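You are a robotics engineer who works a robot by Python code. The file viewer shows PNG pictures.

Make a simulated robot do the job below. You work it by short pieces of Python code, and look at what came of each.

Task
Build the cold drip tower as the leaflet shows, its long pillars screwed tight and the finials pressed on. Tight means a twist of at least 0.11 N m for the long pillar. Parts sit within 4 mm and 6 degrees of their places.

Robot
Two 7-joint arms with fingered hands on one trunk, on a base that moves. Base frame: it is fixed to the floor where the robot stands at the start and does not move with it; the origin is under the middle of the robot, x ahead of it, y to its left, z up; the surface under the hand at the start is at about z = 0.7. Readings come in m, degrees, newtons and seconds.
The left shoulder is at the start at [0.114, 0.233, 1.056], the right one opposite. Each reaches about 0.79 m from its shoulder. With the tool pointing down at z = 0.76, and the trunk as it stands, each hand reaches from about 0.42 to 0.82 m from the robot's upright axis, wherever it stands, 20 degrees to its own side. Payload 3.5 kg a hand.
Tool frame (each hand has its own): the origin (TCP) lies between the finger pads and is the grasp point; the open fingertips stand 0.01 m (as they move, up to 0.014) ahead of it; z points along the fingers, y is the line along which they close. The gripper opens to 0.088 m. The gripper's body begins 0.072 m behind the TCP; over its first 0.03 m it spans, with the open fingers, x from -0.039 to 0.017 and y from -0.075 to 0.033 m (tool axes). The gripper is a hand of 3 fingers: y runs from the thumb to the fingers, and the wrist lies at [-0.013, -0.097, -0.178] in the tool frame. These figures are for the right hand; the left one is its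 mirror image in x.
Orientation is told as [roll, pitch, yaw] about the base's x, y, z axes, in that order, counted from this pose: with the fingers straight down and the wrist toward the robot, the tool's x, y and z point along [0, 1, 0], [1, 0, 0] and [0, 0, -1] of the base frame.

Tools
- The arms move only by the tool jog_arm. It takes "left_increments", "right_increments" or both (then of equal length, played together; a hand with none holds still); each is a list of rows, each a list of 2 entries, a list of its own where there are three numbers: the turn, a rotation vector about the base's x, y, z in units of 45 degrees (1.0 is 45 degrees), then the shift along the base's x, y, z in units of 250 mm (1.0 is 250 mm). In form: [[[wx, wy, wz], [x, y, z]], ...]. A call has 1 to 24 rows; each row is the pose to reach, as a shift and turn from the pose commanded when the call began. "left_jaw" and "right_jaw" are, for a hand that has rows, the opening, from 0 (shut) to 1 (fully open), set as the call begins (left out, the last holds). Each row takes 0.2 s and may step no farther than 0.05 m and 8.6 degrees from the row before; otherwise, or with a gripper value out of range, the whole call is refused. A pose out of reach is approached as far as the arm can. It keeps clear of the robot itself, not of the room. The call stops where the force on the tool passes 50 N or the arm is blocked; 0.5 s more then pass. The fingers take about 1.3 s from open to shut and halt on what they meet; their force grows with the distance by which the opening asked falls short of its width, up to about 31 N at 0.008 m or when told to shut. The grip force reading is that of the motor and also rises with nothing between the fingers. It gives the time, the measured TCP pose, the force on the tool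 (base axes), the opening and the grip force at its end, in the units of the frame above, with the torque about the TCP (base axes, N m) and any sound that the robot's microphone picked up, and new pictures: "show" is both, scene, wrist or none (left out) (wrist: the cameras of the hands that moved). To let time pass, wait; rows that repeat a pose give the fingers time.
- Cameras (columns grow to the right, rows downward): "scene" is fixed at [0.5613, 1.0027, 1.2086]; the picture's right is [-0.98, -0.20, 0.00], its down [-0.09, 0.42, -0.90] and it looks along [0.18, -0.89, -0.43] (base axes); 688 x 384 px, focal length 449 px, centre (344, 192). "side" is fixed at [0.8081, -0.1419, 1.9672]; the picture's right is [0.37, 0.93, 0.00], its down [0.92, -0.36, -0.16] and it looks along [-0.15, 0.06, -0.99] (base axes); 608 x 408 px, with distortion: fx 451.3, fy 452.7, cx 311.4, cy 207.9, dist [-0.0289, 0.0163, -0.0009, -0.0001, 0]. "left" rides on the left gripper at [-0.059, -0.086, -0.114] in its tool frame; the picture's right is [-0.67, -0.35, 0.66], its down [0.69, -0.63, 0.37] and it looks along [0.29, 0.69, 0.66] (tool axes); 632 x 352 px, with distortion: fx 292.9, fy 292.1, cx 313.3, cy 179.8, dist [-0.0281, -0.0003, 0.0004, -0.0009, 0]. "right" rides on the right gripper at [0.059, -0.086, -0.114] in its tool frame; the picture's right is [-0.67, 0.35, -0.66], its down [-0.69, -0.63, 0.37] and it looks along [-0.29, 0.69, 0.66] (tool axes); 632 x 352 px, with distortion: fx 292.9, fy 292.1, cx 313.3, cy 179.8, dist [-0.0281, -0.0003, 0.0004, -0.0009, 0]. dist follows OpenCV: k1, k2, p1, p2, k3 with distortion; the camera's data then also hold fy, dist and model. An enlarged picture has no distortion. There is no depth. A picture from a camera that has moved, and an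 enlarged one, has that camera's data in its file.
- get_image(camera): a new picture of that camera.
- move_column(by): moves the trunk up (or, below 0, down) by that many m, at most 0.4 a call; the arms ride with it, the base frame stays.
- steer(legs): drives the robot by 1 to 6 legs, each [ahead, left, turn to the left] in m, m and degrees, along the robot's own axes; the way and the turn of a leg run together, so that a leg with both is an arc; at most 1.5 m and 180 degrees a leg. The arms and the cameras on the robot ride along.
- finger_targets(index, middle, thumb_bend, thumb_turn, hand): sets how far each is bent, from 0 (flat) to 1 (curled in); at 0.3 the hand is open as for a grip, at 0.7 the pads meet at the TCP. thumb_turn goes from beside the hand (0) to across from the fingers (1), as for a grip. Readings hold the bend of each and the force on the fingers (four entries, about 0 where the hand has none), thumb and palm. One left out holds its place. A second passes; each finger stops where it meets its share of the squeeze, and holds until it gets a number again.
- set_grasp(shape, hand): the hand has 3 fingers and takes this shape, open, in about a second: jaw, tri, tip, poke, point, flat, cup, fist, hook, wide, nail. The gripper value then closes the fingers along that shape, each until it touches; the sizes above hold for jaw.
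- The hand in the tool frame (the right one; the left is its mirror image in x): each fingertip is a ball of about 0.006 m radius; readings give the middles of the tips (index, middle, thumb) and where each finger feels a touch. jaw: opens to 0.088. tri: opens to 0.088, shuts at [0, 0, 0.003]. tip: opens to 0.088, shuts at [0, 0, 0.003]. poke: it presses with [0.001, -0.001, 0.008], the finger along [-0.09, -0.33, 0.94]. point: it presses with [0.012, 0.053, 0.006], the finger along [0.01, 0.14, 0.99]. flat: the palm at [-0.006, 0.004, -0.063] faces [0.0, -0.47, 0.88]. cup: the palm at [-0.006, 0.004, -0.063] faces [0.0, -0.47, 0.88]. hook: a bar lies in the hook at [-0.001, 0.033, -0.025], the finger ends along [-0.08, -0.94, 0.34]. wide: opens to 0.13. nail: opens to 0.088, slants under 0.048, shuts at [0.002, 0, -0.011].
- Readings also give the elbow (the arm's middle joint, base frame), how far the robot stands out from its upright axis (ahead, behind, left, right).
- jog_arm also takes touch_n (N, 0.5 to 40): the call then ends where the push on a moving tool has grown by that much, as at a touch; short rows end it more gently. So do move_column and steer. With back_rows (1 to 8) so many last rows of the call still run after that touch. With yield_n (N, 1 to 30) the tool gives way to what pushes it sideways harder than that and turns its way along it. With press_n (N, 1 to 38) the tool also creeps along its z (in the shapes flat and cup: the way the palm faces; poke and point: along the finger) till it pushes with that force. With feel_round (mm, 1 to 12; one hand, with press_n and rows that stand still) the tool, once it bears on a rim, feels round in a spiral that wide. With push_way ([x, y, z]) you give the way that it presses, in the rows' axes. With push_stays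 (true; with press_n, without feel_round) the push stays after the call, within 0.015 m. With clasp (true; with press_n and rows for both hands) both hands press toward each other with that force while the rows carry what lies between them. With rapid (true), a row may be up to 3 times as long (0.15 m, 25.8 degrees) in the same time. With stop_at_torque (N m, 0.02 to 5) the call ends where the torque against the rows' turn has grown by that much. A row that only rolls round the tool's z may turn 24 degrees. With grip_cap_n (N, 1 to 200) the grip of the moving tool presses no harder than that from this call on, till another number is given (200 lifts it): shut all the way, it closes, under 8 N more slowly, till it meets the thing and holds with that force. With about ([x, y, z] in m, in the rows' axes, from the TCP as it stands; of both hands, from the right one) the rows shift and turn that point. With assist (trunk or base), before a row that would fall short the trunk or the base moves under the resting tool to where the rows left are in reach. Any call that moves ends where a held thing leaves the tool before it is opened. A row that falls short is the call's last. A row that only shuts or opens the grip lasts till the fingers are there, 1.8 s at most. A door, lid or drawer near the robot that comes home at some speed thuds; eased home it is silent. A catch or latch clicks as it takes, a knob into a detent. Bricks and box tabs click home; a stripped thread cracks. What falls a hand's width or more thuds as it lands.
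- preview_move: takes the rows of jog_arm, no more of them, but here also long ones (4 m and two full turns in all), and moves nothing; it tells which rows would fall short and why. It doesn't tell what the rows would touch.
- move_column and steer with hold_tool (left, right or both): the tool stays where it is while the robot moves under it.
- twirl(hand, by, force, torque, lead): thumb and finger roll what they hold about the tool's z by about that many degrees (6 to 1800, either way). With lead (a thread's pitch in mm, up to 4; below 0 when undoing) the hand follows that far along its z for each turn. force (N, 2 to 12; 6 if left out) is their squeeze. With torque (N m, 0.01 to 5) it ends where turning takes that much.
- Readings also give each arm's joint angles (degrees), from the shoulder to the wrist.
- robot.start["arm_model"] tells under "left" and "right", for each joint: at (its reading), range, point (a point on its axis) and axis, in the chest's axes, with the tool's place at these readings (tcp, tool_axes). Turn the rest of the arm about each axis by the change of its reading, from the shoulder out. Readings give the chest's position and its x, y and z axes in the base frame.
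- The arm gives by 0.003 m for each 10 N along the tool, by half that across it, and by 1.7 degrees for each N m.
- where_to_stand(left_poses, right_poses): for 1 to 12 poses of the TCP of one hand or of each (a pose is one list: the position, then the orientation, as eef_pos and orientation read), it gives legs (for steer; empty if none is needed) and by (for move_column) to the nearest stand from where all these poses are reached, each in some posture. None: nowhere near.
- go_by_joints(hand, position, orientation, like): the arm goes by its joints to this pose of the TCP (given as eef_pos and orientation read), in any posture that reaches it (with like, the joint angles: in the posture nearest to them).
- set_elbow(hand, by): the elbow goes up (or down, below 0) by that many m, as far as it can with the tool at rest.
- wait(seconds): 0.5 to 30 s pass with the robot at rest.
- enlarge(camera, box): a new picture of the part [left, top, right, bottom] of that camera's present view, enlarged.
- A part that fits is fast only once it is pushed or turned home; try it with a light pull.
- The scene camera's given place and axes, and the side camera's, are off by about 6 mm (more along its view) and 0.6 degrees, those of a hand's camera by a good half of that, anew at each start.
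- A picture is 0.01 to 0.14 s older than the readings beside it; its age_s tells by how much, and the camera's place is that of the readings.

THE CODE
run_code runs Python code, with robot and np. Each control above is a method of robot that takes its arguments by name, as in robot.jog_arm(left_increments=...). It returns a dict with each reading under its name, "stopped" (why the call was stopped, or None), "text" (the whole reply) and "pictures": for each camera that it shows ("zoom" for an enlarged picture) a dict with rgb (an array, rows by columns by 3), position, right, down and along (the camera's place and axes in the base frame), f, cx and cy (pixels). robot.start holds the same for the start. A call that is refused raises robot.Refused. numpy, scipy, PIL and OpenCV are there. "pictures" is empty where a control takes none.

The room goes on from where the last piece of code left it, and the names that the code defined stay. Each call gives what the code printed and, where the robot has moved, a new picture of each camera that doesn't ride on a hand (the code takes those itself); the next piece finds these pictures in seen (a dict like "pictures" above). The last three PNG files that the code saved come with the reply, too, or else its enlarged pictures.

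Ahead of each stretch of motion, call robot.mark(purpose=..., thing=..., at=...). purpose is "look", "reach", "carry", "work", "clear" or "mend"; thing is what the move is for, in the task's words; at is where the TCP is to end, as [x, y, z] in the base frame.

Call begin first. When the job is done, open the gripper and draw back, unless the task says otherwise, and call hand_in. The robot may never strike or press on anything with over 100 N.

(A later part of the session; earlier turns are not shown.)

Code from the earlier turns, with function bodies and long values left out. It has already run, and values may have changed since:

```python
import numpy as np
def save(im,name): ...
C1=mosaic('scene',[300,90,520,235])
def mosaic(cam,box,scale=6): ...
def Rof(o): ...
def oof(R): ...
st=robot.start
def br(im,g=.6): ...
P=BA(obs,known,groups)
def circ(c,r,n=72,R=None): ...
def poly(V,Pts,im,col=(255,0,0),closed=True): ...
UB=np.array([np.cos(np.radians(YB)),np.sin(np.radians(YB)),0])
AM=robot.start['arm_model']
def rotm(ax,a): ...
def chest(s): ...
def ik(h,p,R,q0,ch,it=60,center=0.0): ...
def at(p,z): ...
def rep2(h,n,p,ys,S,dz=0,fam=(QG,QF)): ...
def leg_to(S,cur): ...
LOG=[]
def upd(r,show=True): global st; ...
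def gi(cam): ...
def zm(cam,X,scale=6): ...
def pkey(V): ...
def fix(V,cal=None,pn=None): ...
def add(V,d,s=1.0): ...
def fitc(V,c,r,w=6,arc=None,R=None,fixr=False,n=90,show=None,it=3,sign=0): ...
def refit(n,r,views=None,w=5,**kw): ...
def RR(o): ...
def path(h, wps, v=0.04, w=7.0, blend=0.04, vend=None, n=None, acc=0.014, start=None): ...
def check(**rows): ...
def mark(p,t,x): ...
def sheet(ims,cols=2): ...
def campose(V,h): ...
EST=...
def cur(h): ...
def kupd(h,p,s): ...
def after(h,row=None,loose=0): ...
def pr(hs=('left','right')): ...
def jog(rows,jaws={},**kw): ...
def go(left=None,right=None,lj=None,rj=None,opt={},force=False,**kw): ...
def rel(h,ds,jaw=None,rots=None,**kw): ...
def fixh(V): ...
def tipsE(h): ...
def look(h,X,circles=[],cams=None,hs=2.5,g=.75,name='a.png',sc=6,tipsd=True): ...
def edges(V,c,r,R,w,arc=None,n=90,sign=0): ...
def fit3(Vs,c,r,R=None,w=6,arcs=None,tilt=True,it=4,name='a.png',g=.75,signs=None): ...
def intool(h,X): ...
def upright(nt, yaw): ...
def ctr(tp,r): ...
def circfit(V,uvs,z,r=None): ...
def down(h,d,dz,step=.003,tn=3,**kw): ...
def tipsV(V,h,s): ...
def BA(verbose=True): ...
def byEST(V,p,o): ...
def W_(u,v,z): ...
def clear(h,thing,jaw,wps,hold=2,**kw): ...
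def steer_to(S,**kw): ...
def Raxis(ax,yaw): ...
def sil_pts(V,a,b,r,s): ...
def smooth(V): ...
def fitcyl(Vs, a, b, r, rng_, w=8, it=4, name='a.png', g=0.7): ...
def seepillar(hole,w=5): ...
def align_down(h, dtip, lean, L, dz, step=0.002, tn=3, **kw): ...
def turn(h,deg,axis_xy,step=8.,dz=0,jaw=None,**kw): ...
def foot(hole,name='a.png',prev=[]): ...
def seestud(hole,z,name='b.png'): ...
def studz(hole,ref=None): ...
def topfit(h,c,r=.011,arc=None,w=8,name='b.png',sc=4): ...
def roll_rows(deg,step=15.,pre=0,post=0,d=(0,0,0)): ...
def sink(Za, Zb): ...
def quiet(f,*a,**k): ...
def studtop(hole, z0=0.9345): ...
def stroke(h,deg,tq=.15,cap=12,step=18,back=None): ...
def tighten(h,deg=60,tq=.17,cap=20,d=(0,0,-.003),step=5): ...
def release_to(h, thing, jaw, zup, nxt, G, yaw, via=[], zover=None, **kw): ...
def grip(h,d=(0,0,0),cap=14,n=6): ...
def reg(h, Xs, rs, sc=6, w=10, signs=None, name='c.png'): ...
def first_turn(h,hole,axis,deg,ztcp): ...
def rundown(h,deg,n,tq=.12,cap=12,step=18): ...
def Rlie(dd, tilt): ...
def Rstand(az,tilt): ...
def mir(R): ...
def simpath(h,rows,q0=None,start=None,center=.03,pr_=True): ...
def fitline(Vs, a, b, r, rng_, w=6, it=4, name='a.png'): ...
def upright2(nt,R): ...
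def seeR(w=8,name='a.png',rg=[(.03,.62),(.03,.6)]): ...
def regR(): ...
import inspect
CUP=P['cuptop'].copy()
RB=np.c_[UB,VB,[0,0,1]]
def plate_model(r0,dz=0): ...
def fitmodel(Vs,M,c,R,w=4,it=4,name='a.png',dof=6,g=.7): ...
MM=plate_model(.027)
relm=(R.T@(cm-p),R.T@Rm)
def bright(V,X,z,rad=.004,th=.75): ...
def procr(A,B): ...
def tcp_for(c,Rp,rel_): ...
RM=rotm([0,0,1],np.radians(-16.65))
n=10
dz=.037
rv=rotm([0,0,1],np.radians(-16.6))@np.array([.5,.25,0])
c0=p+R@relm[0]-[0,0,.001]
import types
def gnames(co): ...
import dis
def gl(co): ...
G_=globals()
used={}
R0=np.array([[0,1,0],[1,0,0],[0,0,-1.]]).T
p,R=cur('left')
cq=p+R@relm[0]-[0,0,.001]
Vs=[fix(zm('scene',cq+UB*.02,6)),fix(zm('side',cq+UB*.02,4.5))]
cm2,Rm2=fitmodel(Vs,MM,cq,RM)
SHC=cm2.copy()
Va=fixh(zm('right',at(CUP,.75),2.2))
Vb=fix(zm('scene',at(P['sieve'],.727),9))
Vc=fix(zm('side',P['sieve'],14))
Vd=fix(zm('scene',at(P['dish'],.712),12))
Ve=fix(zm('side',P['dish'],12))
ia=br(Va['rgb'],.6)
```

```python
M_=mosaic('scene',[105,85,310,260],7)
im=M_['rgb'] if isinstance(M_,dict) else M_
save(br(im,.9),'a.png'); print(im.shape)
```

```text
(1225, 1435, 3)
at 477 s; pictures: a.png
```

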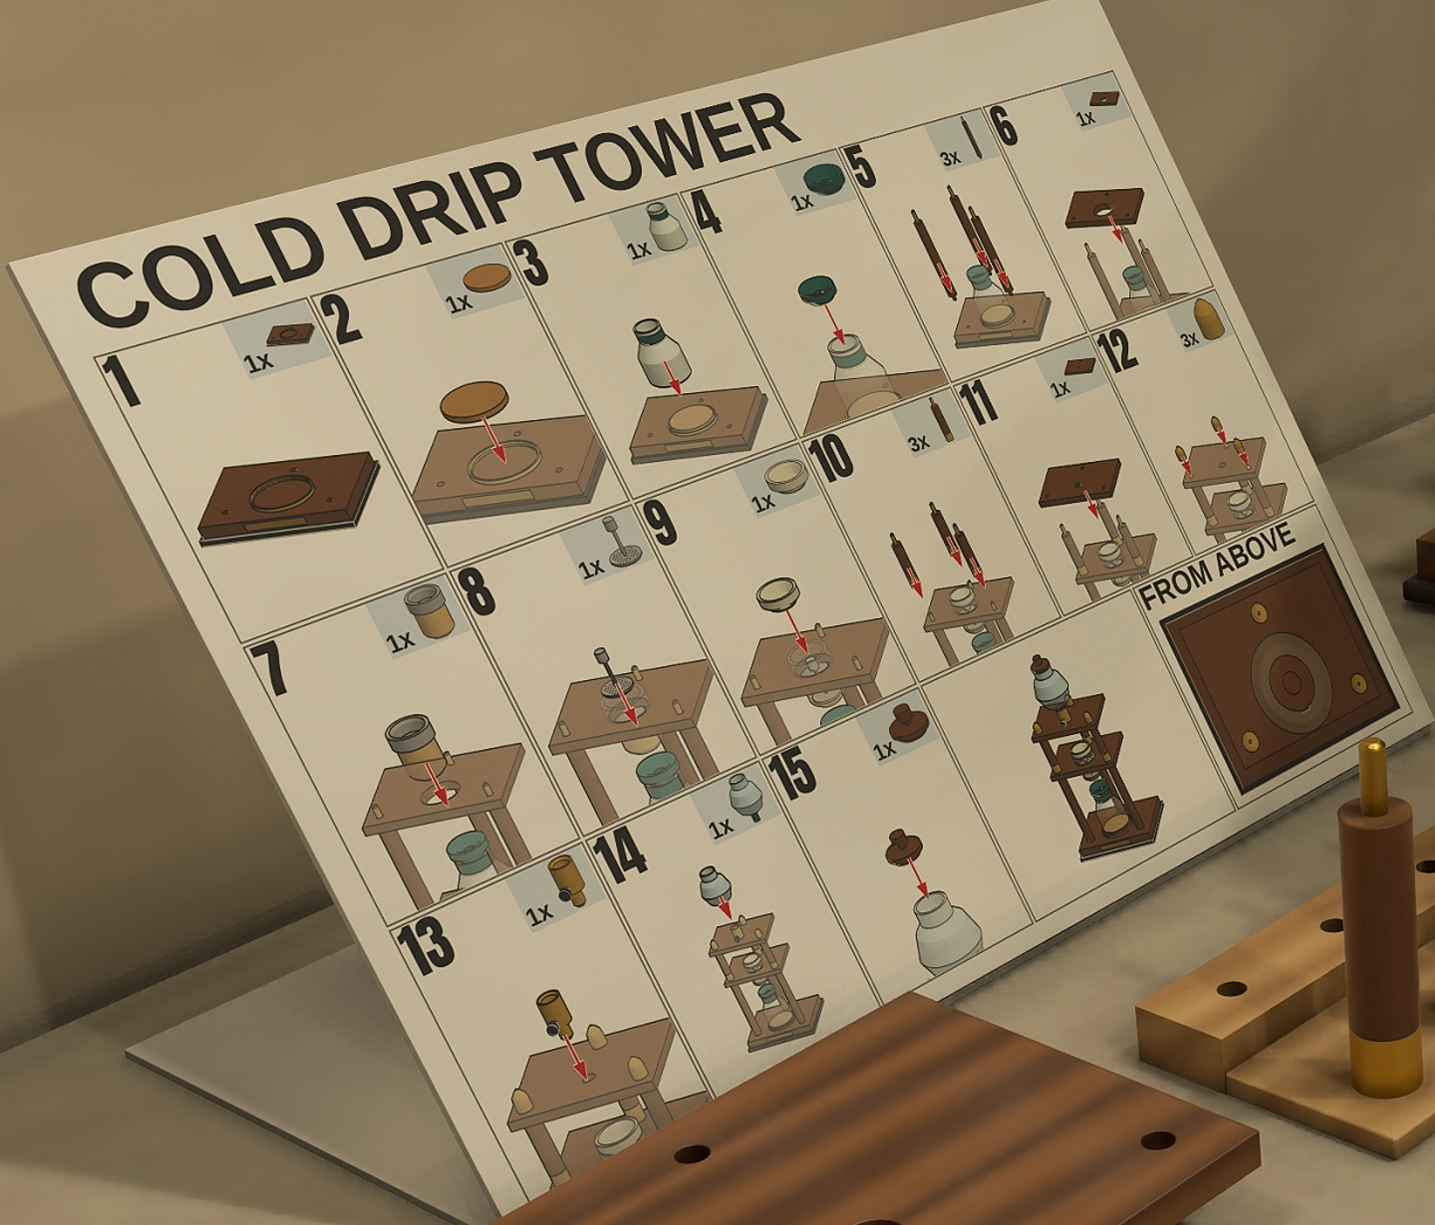

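```python
Va=fixh(zm('right',at(CUP,.76),2.6)); Vb=fix(zm('side',CUP,10)); Vc=fix(zm('scene',at(CUP,.75),12))
ims=[]
for V in (Va,Vb,Vc):
    im=V['rgb'].astype(float); lo,hi=np.percentile(im,[3,99.5]); im=((im-lo)/(hi-lo)).clip(0,1)*255; im=im.astype(np.uint8); ims.append(im.copy())
    for z,r in ((.768,.0295),(.750,.0295),(.768,.023)): poly(V,circ(at(CUP,z),r),im,(0,255,0))
    ims.append(im)
save(sheet(ims),'a.png'); print(cur('right')[0], intool('right',CUP))
```

```text
[ 0.81408628 -0.50774577  0.79905258] [ 0.00202332 -0.00176561  0.03096584]
at 477 s; pictures: a.png
```

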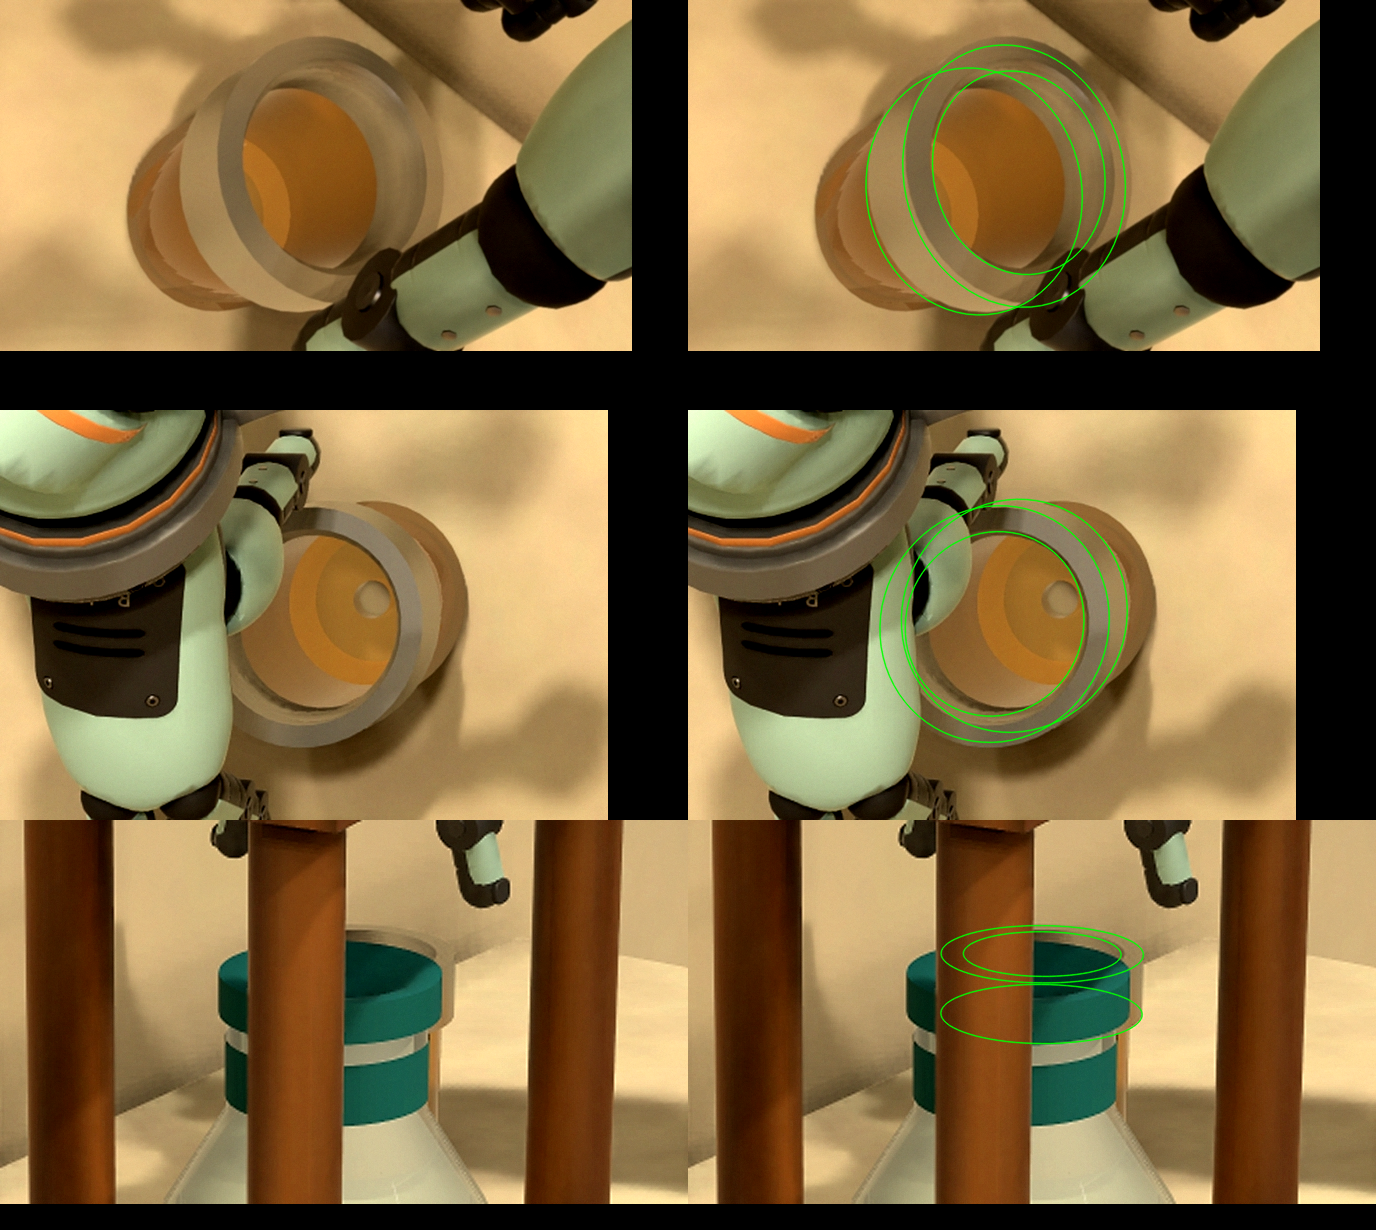

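```python
CUP=np.array([.8145,-.5057,.768]); SV=P['sieve'].copy()
Vs=[fix(zm('side',SV,16)),fix(zm('scene',SV,16))]; SV,_=fit3(Vs,SV,.007,tilt=False,w=6,name='b.png')
p,R=cur('left'); up=at(p,.955)
for yw in (-25,-45,-60):
    wl=[(np.array([.76,.05,.95]),None,.12),(at(SV,.83),yw,.05),(at(SV,.751),yw)]
    print(yw); o=simpath('left',path('left',wl,start=(up,R)),start=(up,R),pr_=False); print(o[-1][0].round(),max(x[1] for x in o),o[-1][2][3].round(2))
print(AM['left']['rg'].T)
```

```text
circle [0.7067 0.2519 0.7527] normal [0. 0. 1.] res 1.0
-25
[ 45. 117. -77. 138.  15. -33. 109.] 1.4902449595225682e-06 [0.54 0.47 1.15]
-45
[  81.  119. -112.  132.   34.  -12.   59.] 1.227587795492704e-06 [0.52 0.48 1.14]
-60
[  72.  118. -102.  127.  127.   -9.  -46.] 8.991858906526772e-07 [0.53 0.47 1.14]
[[ -66.  -23. -147.    2. -164. -164. -172.]
 [ 170.  147.  147.  144.  164.  164.  172.]]
at 477 s; pictures: b.png
```

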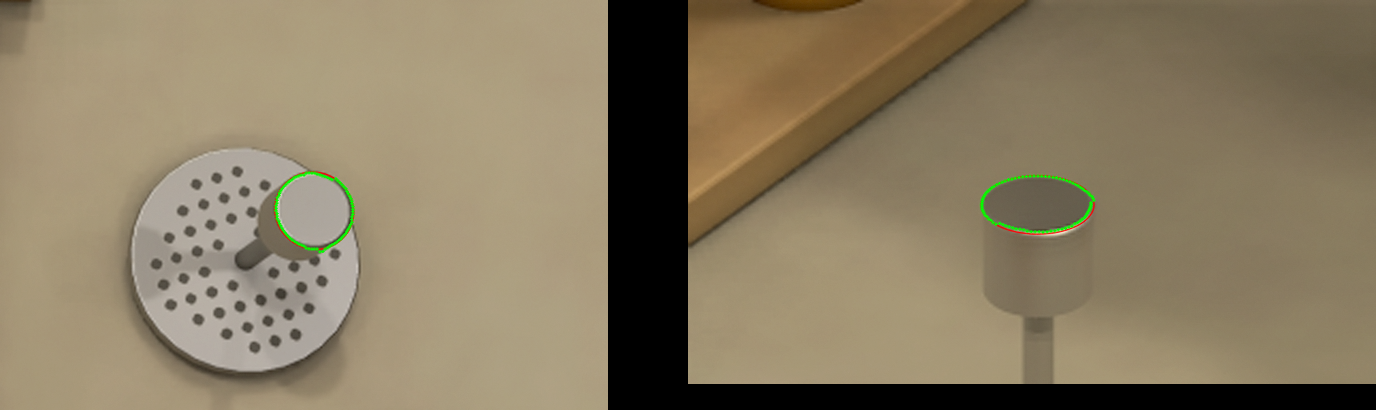

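```python
SV=np.array([.7067,.2514,.7527]); YS=-28
Gs=at(SV,.751)-Rof([0,0,YS])@np.array([.001,0,0])
p,R=cur('left'); up=at(p,.955)
wl=[(np.array([.77,.03,.955]),None,.12),(at(Gs,.84),YS,.05),(at(Gs,.772),YS)]
print(check(left=path('left',[(up,None)]+wl+[(Gs,YS)],n=24)))
mark('clear','middle shelf',up)
rows=[[[0,0,0],[0,0,0]]]*3+path('left',[(up,None)],v=.03,acc=.02,vend=.03)
jog({'left':rows},{'left':.85})
Gc=at(CUP,.762)+Rof([0,0,-30])@np.array([.001,0,0])
mark('reach','coffee cup',Gc)
go(left=wl,right=[(at(Gc,.79),-30,.005),(Gc,-30)],lj=.33,opt={'v':.045})
Vs=look('right',at(CUP,.76),circles=[(CUP,.030),(at(CUP,.75),.030)],sc=8,hs=1.8)
```

```text
True
t 479.6 stopped: None {}
  left [0.8303, -0.2579, 0.9551] [0.8, 1.0, -16.3] F [-0.3, 0.1, 0.2] M [-0.02, 0.0, 0.02] open 0.0762 grip 0.0 [0.0, 0.0, 0.1, 0.1, 0.0, 0.0] q [112, 24, -70, 55, 91, -98, 95]
  EST left [ 0.8312 -0.2586  0.9549] [  0.74   0.98 -16.35] innov [-0.8  0.4 -0.4] sd [0.6 0.6 0.7]
rows 18 t 484.3 stopped: None {}
  left [0.7062, 0.2503, 0.7716] [0.0, -0.3, -27.9] F [-0.5, 0.1, -0.1] M [0.0, -0.01, 0.0] open 0.028 grip 0.1 [0.0, 0.0, 0.0, 0.1, 0.0, 0.0] q [72, 122, -100, 140, 27, -29, 90]
  right [0.8135, -0.506, 0.7624] [0.2, 0.0, -30.0] F [0.0, 0.2, -0.2] M [-0.02, -0.01, -0.02] open 0.0809 grip 0.0 [0.0, 0.0, 0.0, 0.1, 0.0, 0.0] q [90, 35, -74, 32, 86, -52, 42]
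  EST left [0.7065 0.2499 0.7719] [ -0.13  -0.28 -27.99] innov [ 0.5 -0.9 -0.1] sd [0.9 0.9 0.9]
  EST right [ 0.8143 -0.5052  0.762 ] [ 1.600e-01  2.000e-02 -2.995e+01] innov [-2. -1.  0.] sd [0.7 0.7 0.7]
at 484 s; pictures: scene, side, a.png
```

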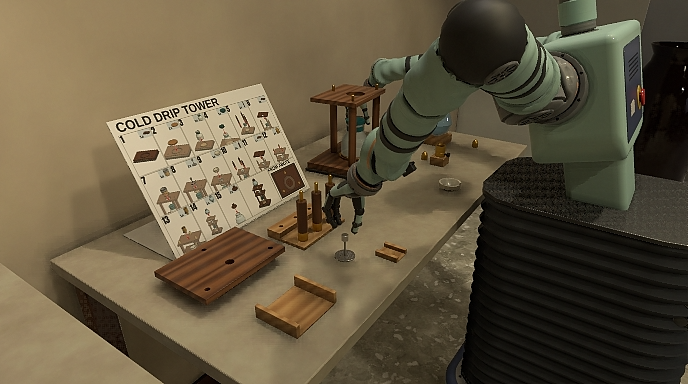

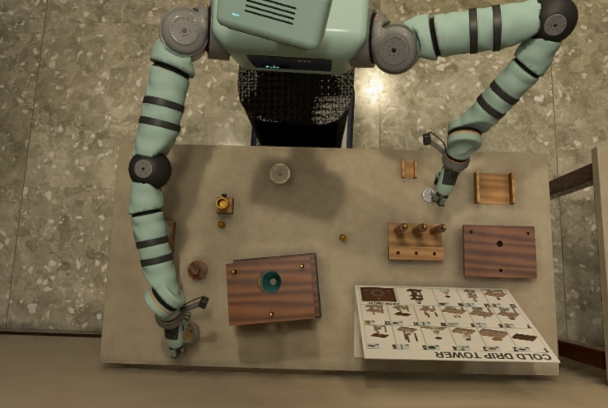

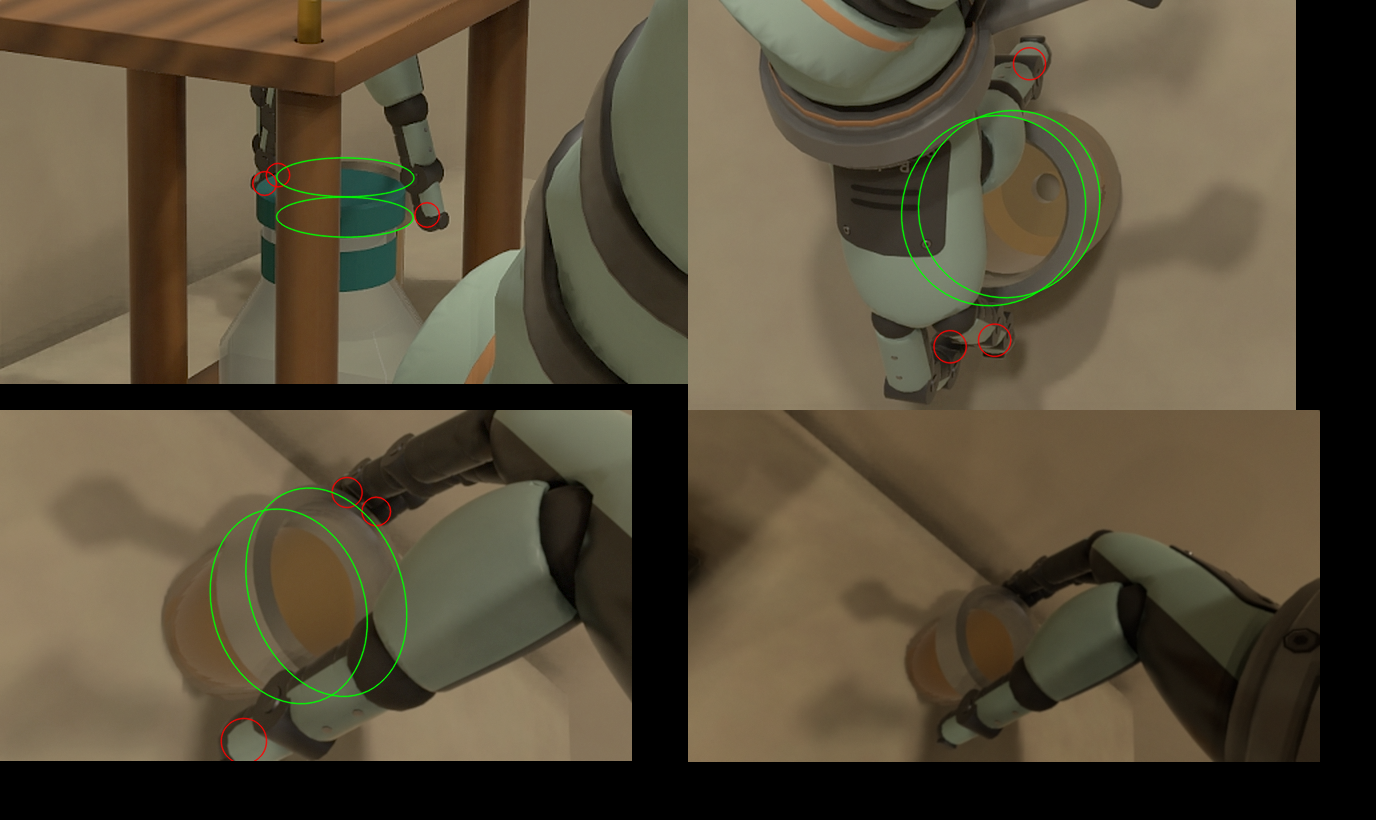

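```python
p,R=cur('right'); d=R@np.array([-.0008,.0005,0]); d[2]=.0003
grip('right',d,cap=11,n=7); cu=ctr(st['right_fingertips'],.03); print(cu, st.get('right_touch'))
p,R=cur('right')
off=np.array([cu[0],cu[1],0]); Rc_=Rof([0,0,-15]); pH=at(SHC,.917+.0617+.010)-Rc_@off
wr=[(at(p,.90),None,.04),(np.array([.795,-.42,1.005]),None,.05),(at(pH,1.005),-15,.012),(pH,-15)]
rows=path('right',wr,v=.036,acc=.01); print(len(rows),check(right=path('right',wr,n=24))); o=simpath('right',rows)
for q,e,pt,pp,RR_ in o: print((RB.T@(pp-at(SHC,0))).round(3),end=' ')
```

```text
t 487.1 stopped: None {'left_mean force': [-0.02, 0.03, 0.0], 'right_mean force': [0.09, -0.03, 0.0], 'right_touch': [[0.0049, 0.0319, -0.0057], [-0.0077, 0.0308, 0.0028], [-0.0003, -0.027, 0.003]]}
  right [0.8147, -0.5079, 0.7628] [0.2, -0.1, -30.0] F [0.7, -0.4, 1.0] M [0.0, -0.03, 0.0] open 0.0599 grip 10.9 [2.8, 6.7, 0.0, 0.0, 9.1, 0.0] q [90, 34, -74, 31, 86, -52, 42]
  EST right [ 0.8144 -0.5065  0.7623] [ 1.500e-01 -1.000e-02 -2.996e+01] innov [ 0.4 -1.1 -0.1] sd [0.6 0.6 0.6]
  tips [[0.0052, 0.0372, 0.0043], [-0.0099, 0.0356, 0.0031], [-0.0004, -0.0312, 0.003]]
[0.00117848 0.00310001 0.03433631] [[0.0049, 0.0319, -0.0057], [-0.0077, 0.0308, 0.0028], [-0.0003, -0.027, 0.003]]
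18 True
    [ 91.  33. -73.  27.  87. -52.  39.] 0.0 elb [ 0.46 -0.38  1.  ] wr [ 0.72 -0.47  0.95] tcp [ 0.81 -0.51  0.77]
    [ 95.  39. -71.  37.  91. -61.  41.] 0.0 elb [ 0.44 -0.4   1.03] wr [ 0.72 -0.47  1.02] tcp [ 0.81 -0.51  0.84]
    [103.  46. -70.  48.  96. -74.  47.] 0.0 elb [ 0.43 -0.42  1.08] wr [ 0.71 -0.45  1.11] tcp [ 0.81 -0.48  0.94]
    [109.  49. -70.  64. 100. -84.  61.] 0.0 elb [ 0.42 -0.42  1.12] wr [ 0.7  -0.38  1.18] tcp [ 0.79 -0.4   1.  ]
    [113.  47. -72.  78. 100. -88.  76.] 0.0 elb [ 0.43 -0.41  1.13] wr [ 0.68 -0.29  1.18] tcp [ 0.78 -0.3   1.  ]
    [115.  43. -74.  83. 100. -90.  84.] 0.0 elb [ 0.44 -0.39  1.14] wr [ 0.67 -0.23  1.18] tcp [ 0.77 -0.24  1.  ]
    [114.  43. -74.  84.  99. -89.  85.] 0.0 elb [ 0.44 -0.39  1.13] wr [ 0.67 -0.23  1.17] tcp [ 0.77 -0.24  0.99]
[ 0.116 -0.244  0.768] [ 0.116 -0.244  0.783] [ 0.116 -0.244  0.808] [ 0.116 -0.244  0.841] [ 0.115 -0.243  0.875] [ 0.11  -0.235  0.908] [ 0.101 -0.218  0.936] [ 0.09  -0.198  0.962] [ 0.078 -0.177  0.986] [ 0.064 -0.149  1.001] [ 0.05  -0.118  1.005] [ 0.036 -0.087  1.005] [ 0.023 -0.058  1.005] [ 0.012 -0.035  1.005] [ 0.004 -0.016  1.005] [-0.002 -0.004  1.001] [-0.003 -0.001  0.993] [-0.003 -0.001  0.989]
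at 487 s; pictures: scene, side
```

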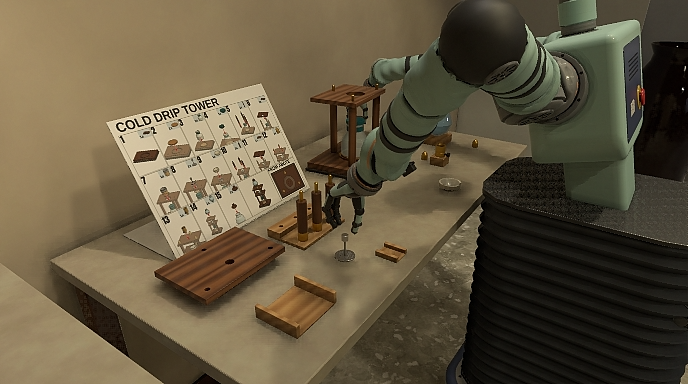

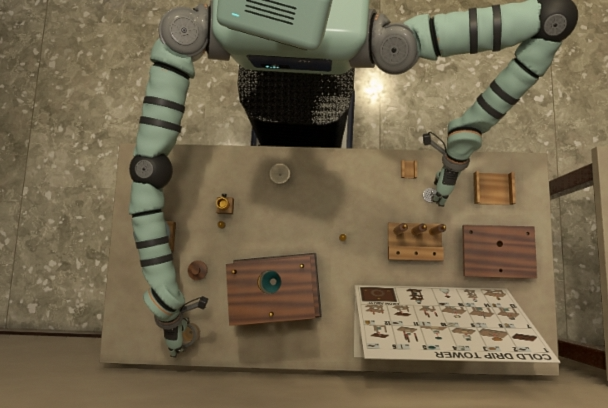

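```python
mark('carry','coffee cup',at(pH,.929))
go(right=wr,opt={'v':.036,'acc':.01}); print(st['right_fingertips'],st.get('right_touch'))
p,R=cur('right'); ct=p+R@np.array([cu[0],cu[1],-.0057]); cb=p+R@np.array([cu[0],cu[1],.0616])
Vs=look('right',at(SHC,.945),circles=[(ct,.030),(cb,.0255),(SHC,.027)],sc=8,hs=1.8,tipsd=False)
```

```text
rows 18 t 491.6 stopped: None {'right_touch': [[0.0043, 0.0327, -0.003], [-0.0072, 0.0322, 0.0037], [-0.0013, -0.0271, 0.0033]]}
  right [0.7702, -0.2392, 0.989] [-0.1, -0.2, -15.0] F [0.2, -0.6, -0.9] M [-0.01, 0.01, 0.04] open 0.0588 grip 11.1 [1.6, 6.9, 0.0, 0.0, 8.5, 0.0] q [115, 44, -76, 85, 99, -88, 86]
  EST right [ 0.7702 -0.2395  0.9884] [ -0.15  -0.1  -14.94] innov [-0.8  0.4 -0.6] sd [0.8 0.8 0.8]
[[0.005, 0.0366, 0.0056], [-0.0101, 0.0355, 0.004], [-0.002, -0.0306, 0.003]] [[0.0043, 0.0327, -0.003], [-0.0072, 0.0322, 0.0037], [-0.0013, -0.0271, 0.0033]]
at 492 s; pictures: scene, side, a.png
```

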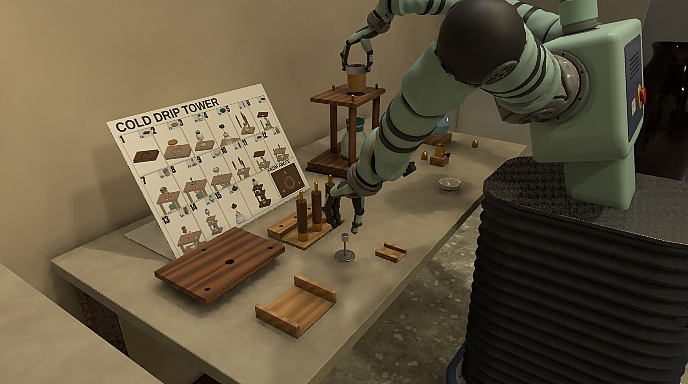

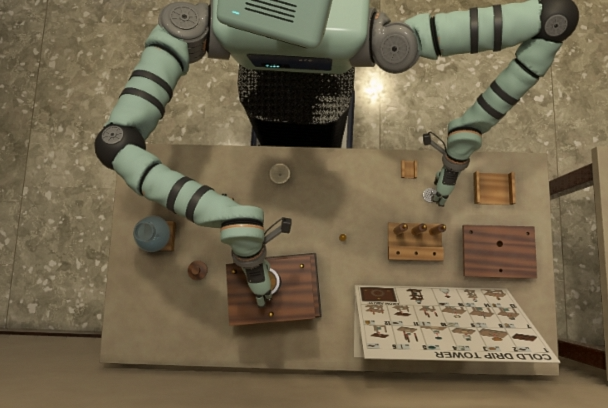

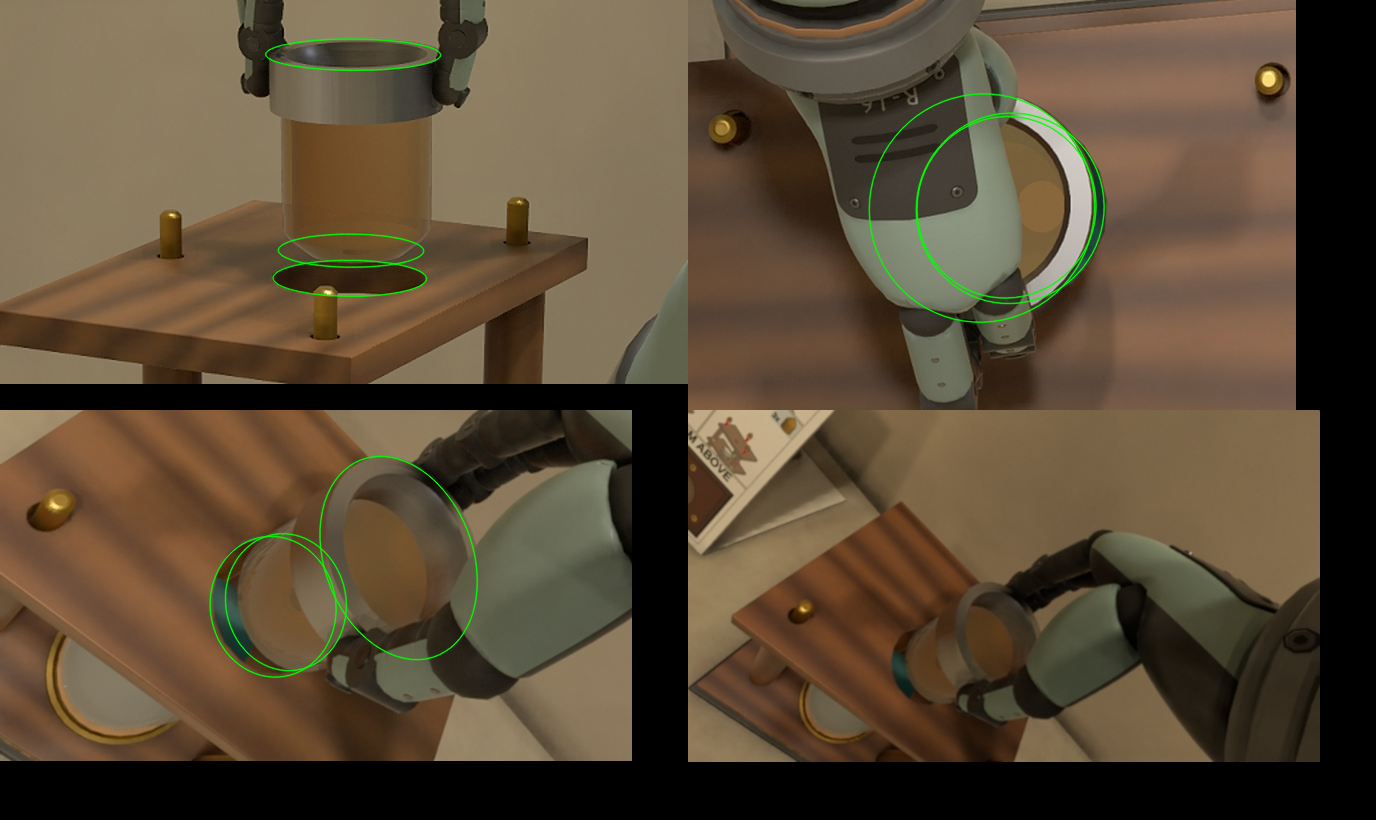

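```python
Vs=[fix(zm('scene',at(SHC,.96),10)),fix(zm('side',ct,10)),fixh(zm('right',at(SHC,.96),2.4))]
c1,R1_=fit3(Vs,ct+[-.0005,0,-.0005],.0295,w=7,name='b.png')
```

```text
circle [ 0.7729 -0.2392  0.9944] normal [ 0.028 -0.042  0.999] res 0.89
at 492 s; pictures: b.png
```

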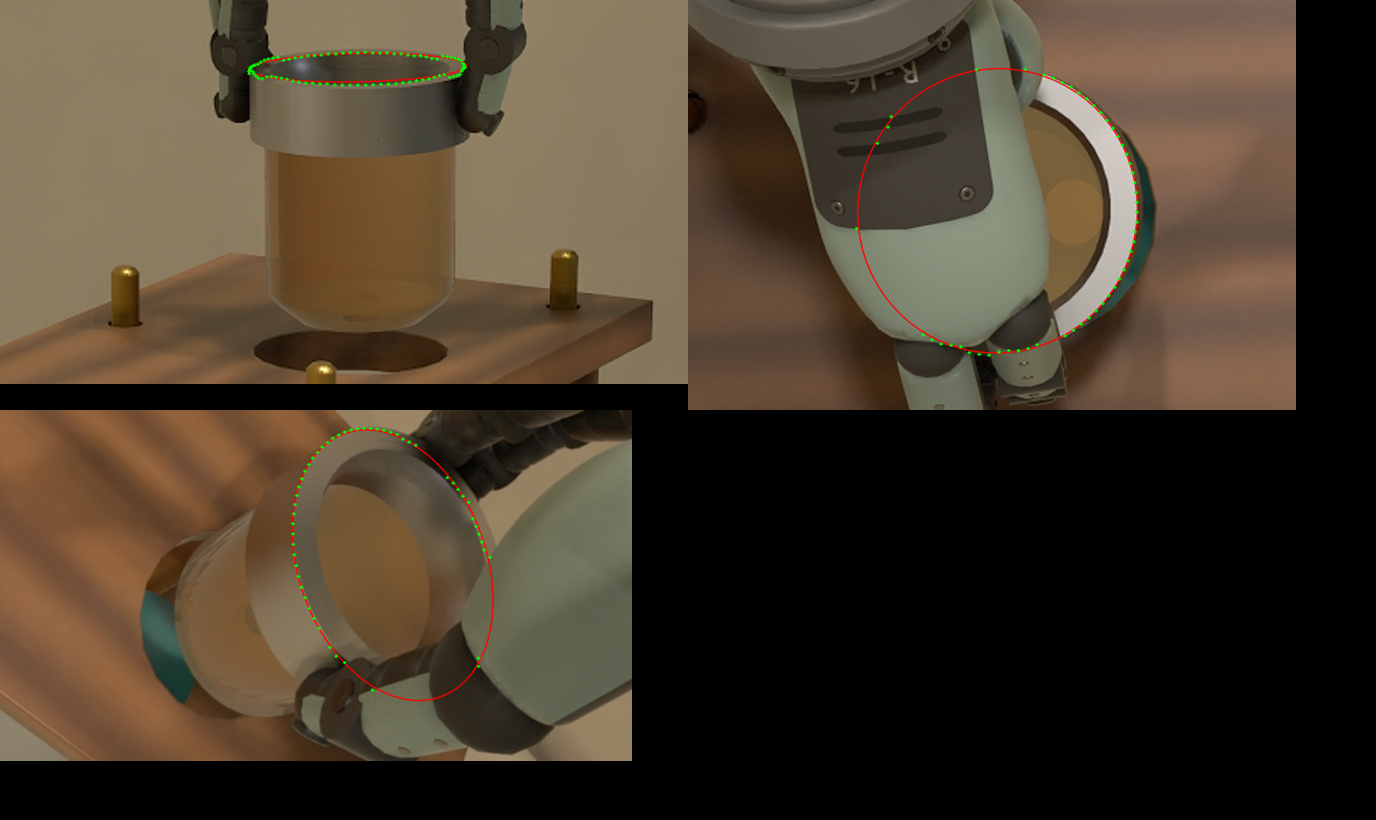

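```python
Vz=[zm('scene',at(SHC,.96),10),fixh(zm('right',at(SHC,.96),2.4))]
a_,b_=fitcyl(Vz,at(SHC,.940)+[-.003,0,0],at(SHC,.976)+[-.0015,0,0],.0263,[(0,.95),(0,.5)],w=6,name='a.png')
a2,b2=fitcyl(Vz,at(SHC,.977)+[-.0015,0,0],at(SHC,.994)+[-.001,0,0],.0297,[(0,1),(0,1)],w=5,name='b.png')
V=Vz[1]; im=br(V['rgb'],.6); hc=fitc(V,SHC,.027,w=6,fixr=True,arc=[(40,200)],show=im); print(hc, SHC); save(im,'c.png')
```

```text
axis [ 0.7719 -0.2414  0.94  ] [ 0.7718 -0.2376  0.976 ] res 0.26
axis [ 0.7728 -0.2406  0.977 ] [ 0.772  -0.2368  0.994 ] res 0.33
(array([ 0.77539672, -0.23973361,  0.91705304]), 0.027, (np.float64(231.5689036464651), np.float64(209.4347133158355)), 0.31991933601435457) [ 0.77393418 -0.23936475  0.91705304]
at 492 s; pictures: a.png, b.png, c.png
```

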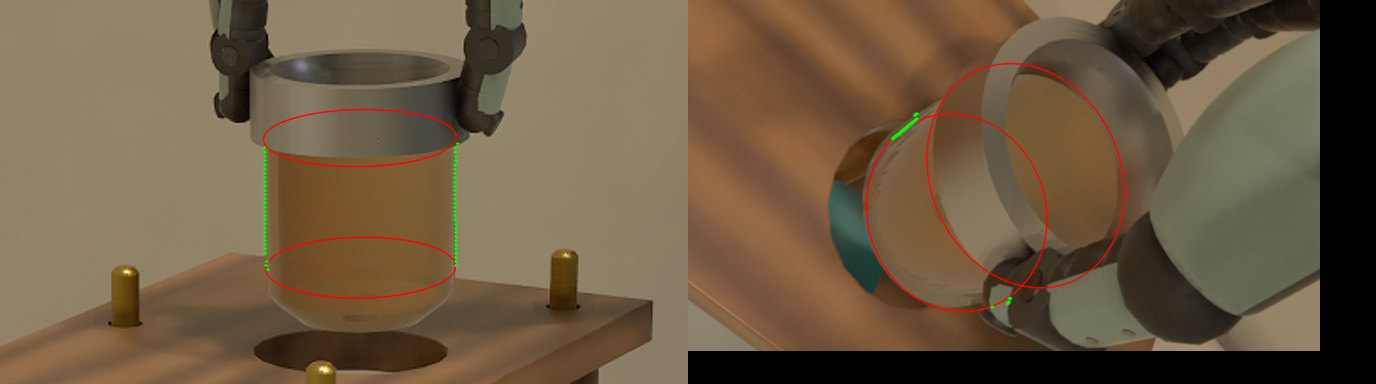

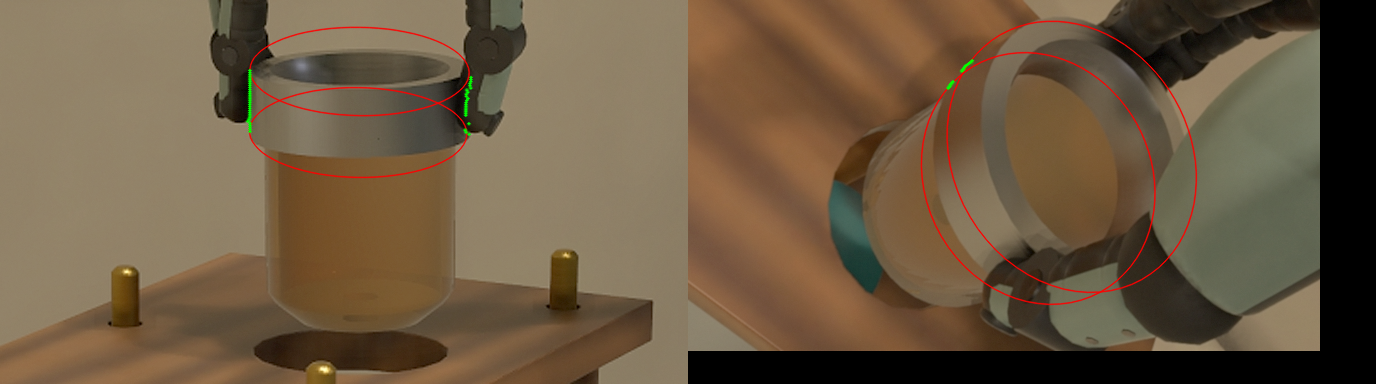

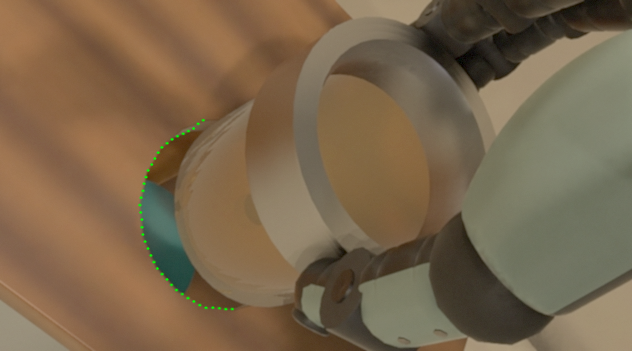

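```python
p,R=cur('right'); mark('carry','coffee cup',at(p+[.0012,0,0],.929))
align_down('right',(.0023,.0007),np.array([.02,.01,1]),.05,.063,step=.0048,tn=4)
p,R=cur('right')
Vs=look('right',at(SHC,.92),circles=[(at(SHC,.935),.030),(SHC,.030)],sc=8,hs=1.8,tipsd=False)
```

```text
t 495.4 stopped: stopped in row 15 (right hand): the force on the tool changed by as much as was asked; the commanded pose now lies on the row's line, as far along as the tool got {'right_touch': [[0.0044, 0.0336, -0.0021], [-0.008, 0.0324, 0.0041], [-0.0007, -0.0268, 0.0033]], 'stopped in row 15 (right hand)': "the force on the tool changed by as much as was asked; the commanded pose now lies on the row's line, as far along as the tool got"}
  right [0.7706, -0.2394, 0.9286] [0.4, -1.1, -14.9] F [0.0, -0.7, 0.1] M [0.02, 0.08, 0.01] open 0.0584 grip 10.9 [1.4, 6.8, 0.1, 0.0, 8.9, 0.0] q [108, 43, -77, 89, 89, -83, 89]
  EST right [ 0.7708 -0.2394  0.9282] [  0.36  -0.97 -14.86] innov [-1.3 -0.2  2.8] sd [0.8 0.8 1.1]
at 495 s; pictures: scene, side, a.png
```

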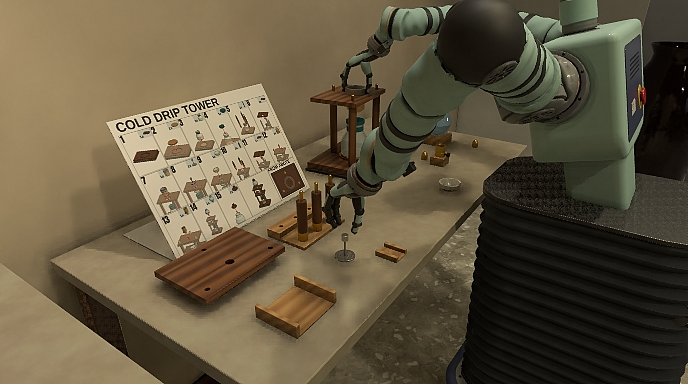

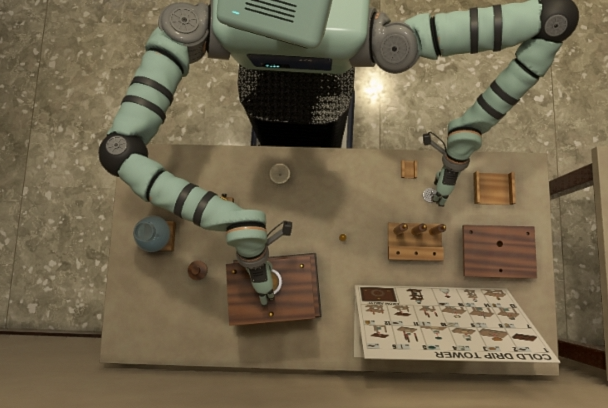

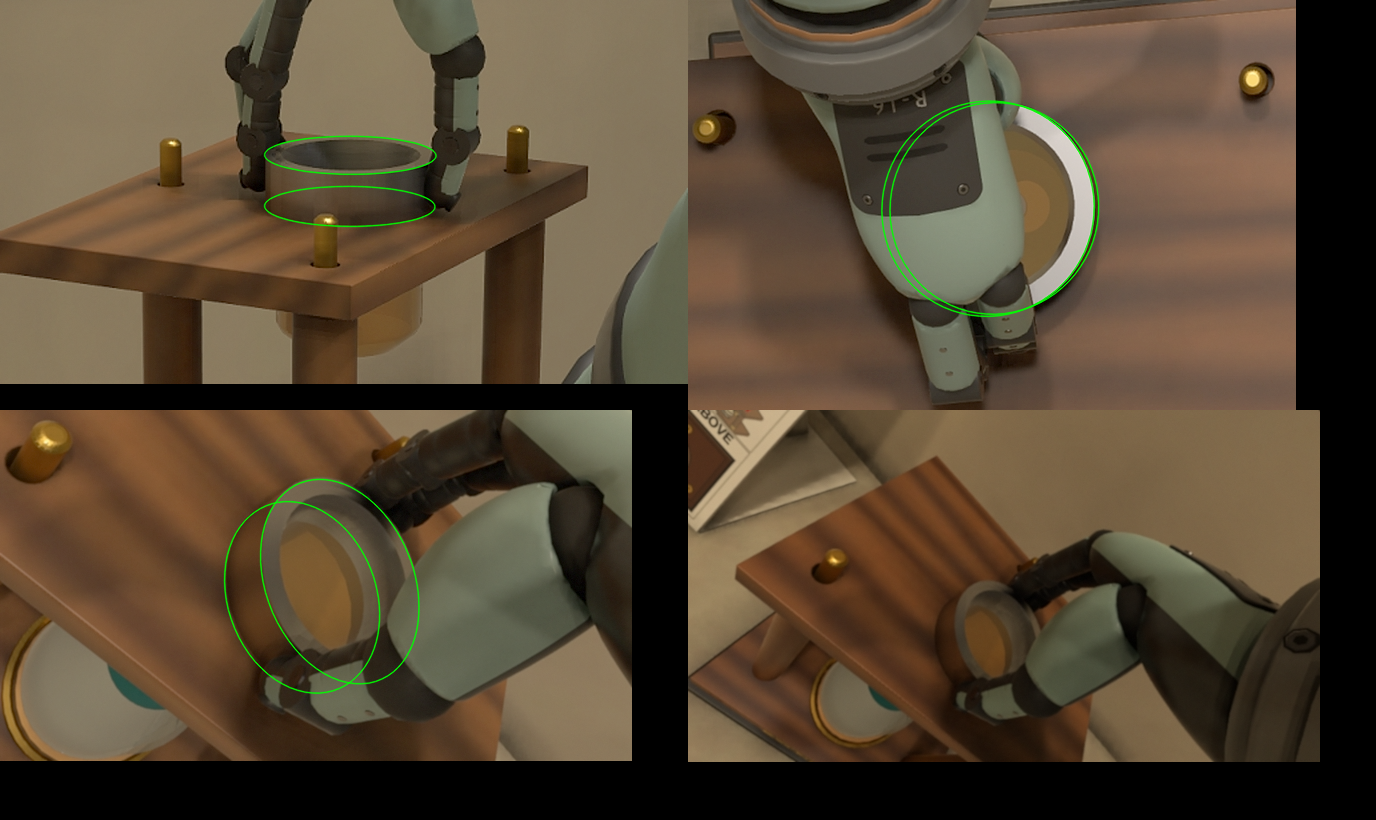

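```python
for L in (LOG[0],LOG[-1]): print(L['chest position'],L['chest axes'],L['trunk travel left (down, up)'],L['robot x, y, heading'])
print(robot.start['chest position'],robot.start['chest axes'])
print(sorted({tuple(L['trunk travel left (down, up)']) for L in LOG}))
DS=P['dish'].copy()
for h in ('right','left'):
    for yw in ((-25,0,20,40) if h=='right' else (-50,-70,-90)):
        r=robot.where_to_stand(**{h+'_poses':[[*at(DS,.717).round(4).tolist(),0,0,yw]]}) if False else None
        q,e,pt=ik(h,at(DS,.717),Rof([0,0,yw]),[70,110,-100,135,30,-30,80] if h=='left' else [70,110,-100,135,30,-30,80],chest(st),it=150,center=.05)
        print(h,yw,q.round(),round(e,4),pt[3].round(2))
```

```text
[0.1746, -0.0075, 1.0484] [[0.9033, -0.3329, -0.2706], [0.346, 0.9382, 0.0008], [0.2536, -0.0943, 0.9627]] [-0.134, 0.321] [0.1253, 0.0096, -20.2]
[0.2527, 0.0246, 1.0505] [[0.8733, -0.4073, -0.2674], [0.4224, 0.9064, -0.0012], [0.2429, -0.1119, 0.9636]] [-0.136, 0.319] [0.2086, 0.0461, -24.8]
[0.0541, -0.0011, 1.0474] [[0.9626, 0.0002, -0.2708], [0.0, 1.0, 0.0008], [0.2708, -0.0008, 0.9626]]
[(-0.137, 0.317), (-0.137, 0.318), (-0.136, 0.318), (-0.136, 0.319), (-0.135, 0.319), (-0.135, 0.32), (-0.134, 0.32), (-0.134, 0.321), (-0.133, 0.321)]
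right -25 [  50.   27.  -73.  135.   66. -152.  151.] 0.0 [ 0.33 -0.36  0.82]
right 0 [  92.   37. -108.  139.   49. -100.  143.] 0.0 [ 0.44 -0.4   1.  ]
right 20 [ 102.   41. -119.  139.   33.  -73.  125.] 0.0 [ 0.44 -0.41  1.06]
right 40 [ 106.   44. -122.  136.   22.  -49.  104.] 0.0 [ 0.43 -0.42  1.08]
left -50 [  96.   24. -105.  129.   58. -101.  146.] 0.0 [0.68 0.09 1.  ]
left -70 [ 106.   27. -114.  130.   42.  -75.  129.] 0.0 [0.68 0.09 1.06]
left -90 [ 104.   34. -113.  129.   35.  -54.  101.] 0.0 [0.69 0.12 1.06]
at 495 s; pictures: none, as the robot has not moved
```

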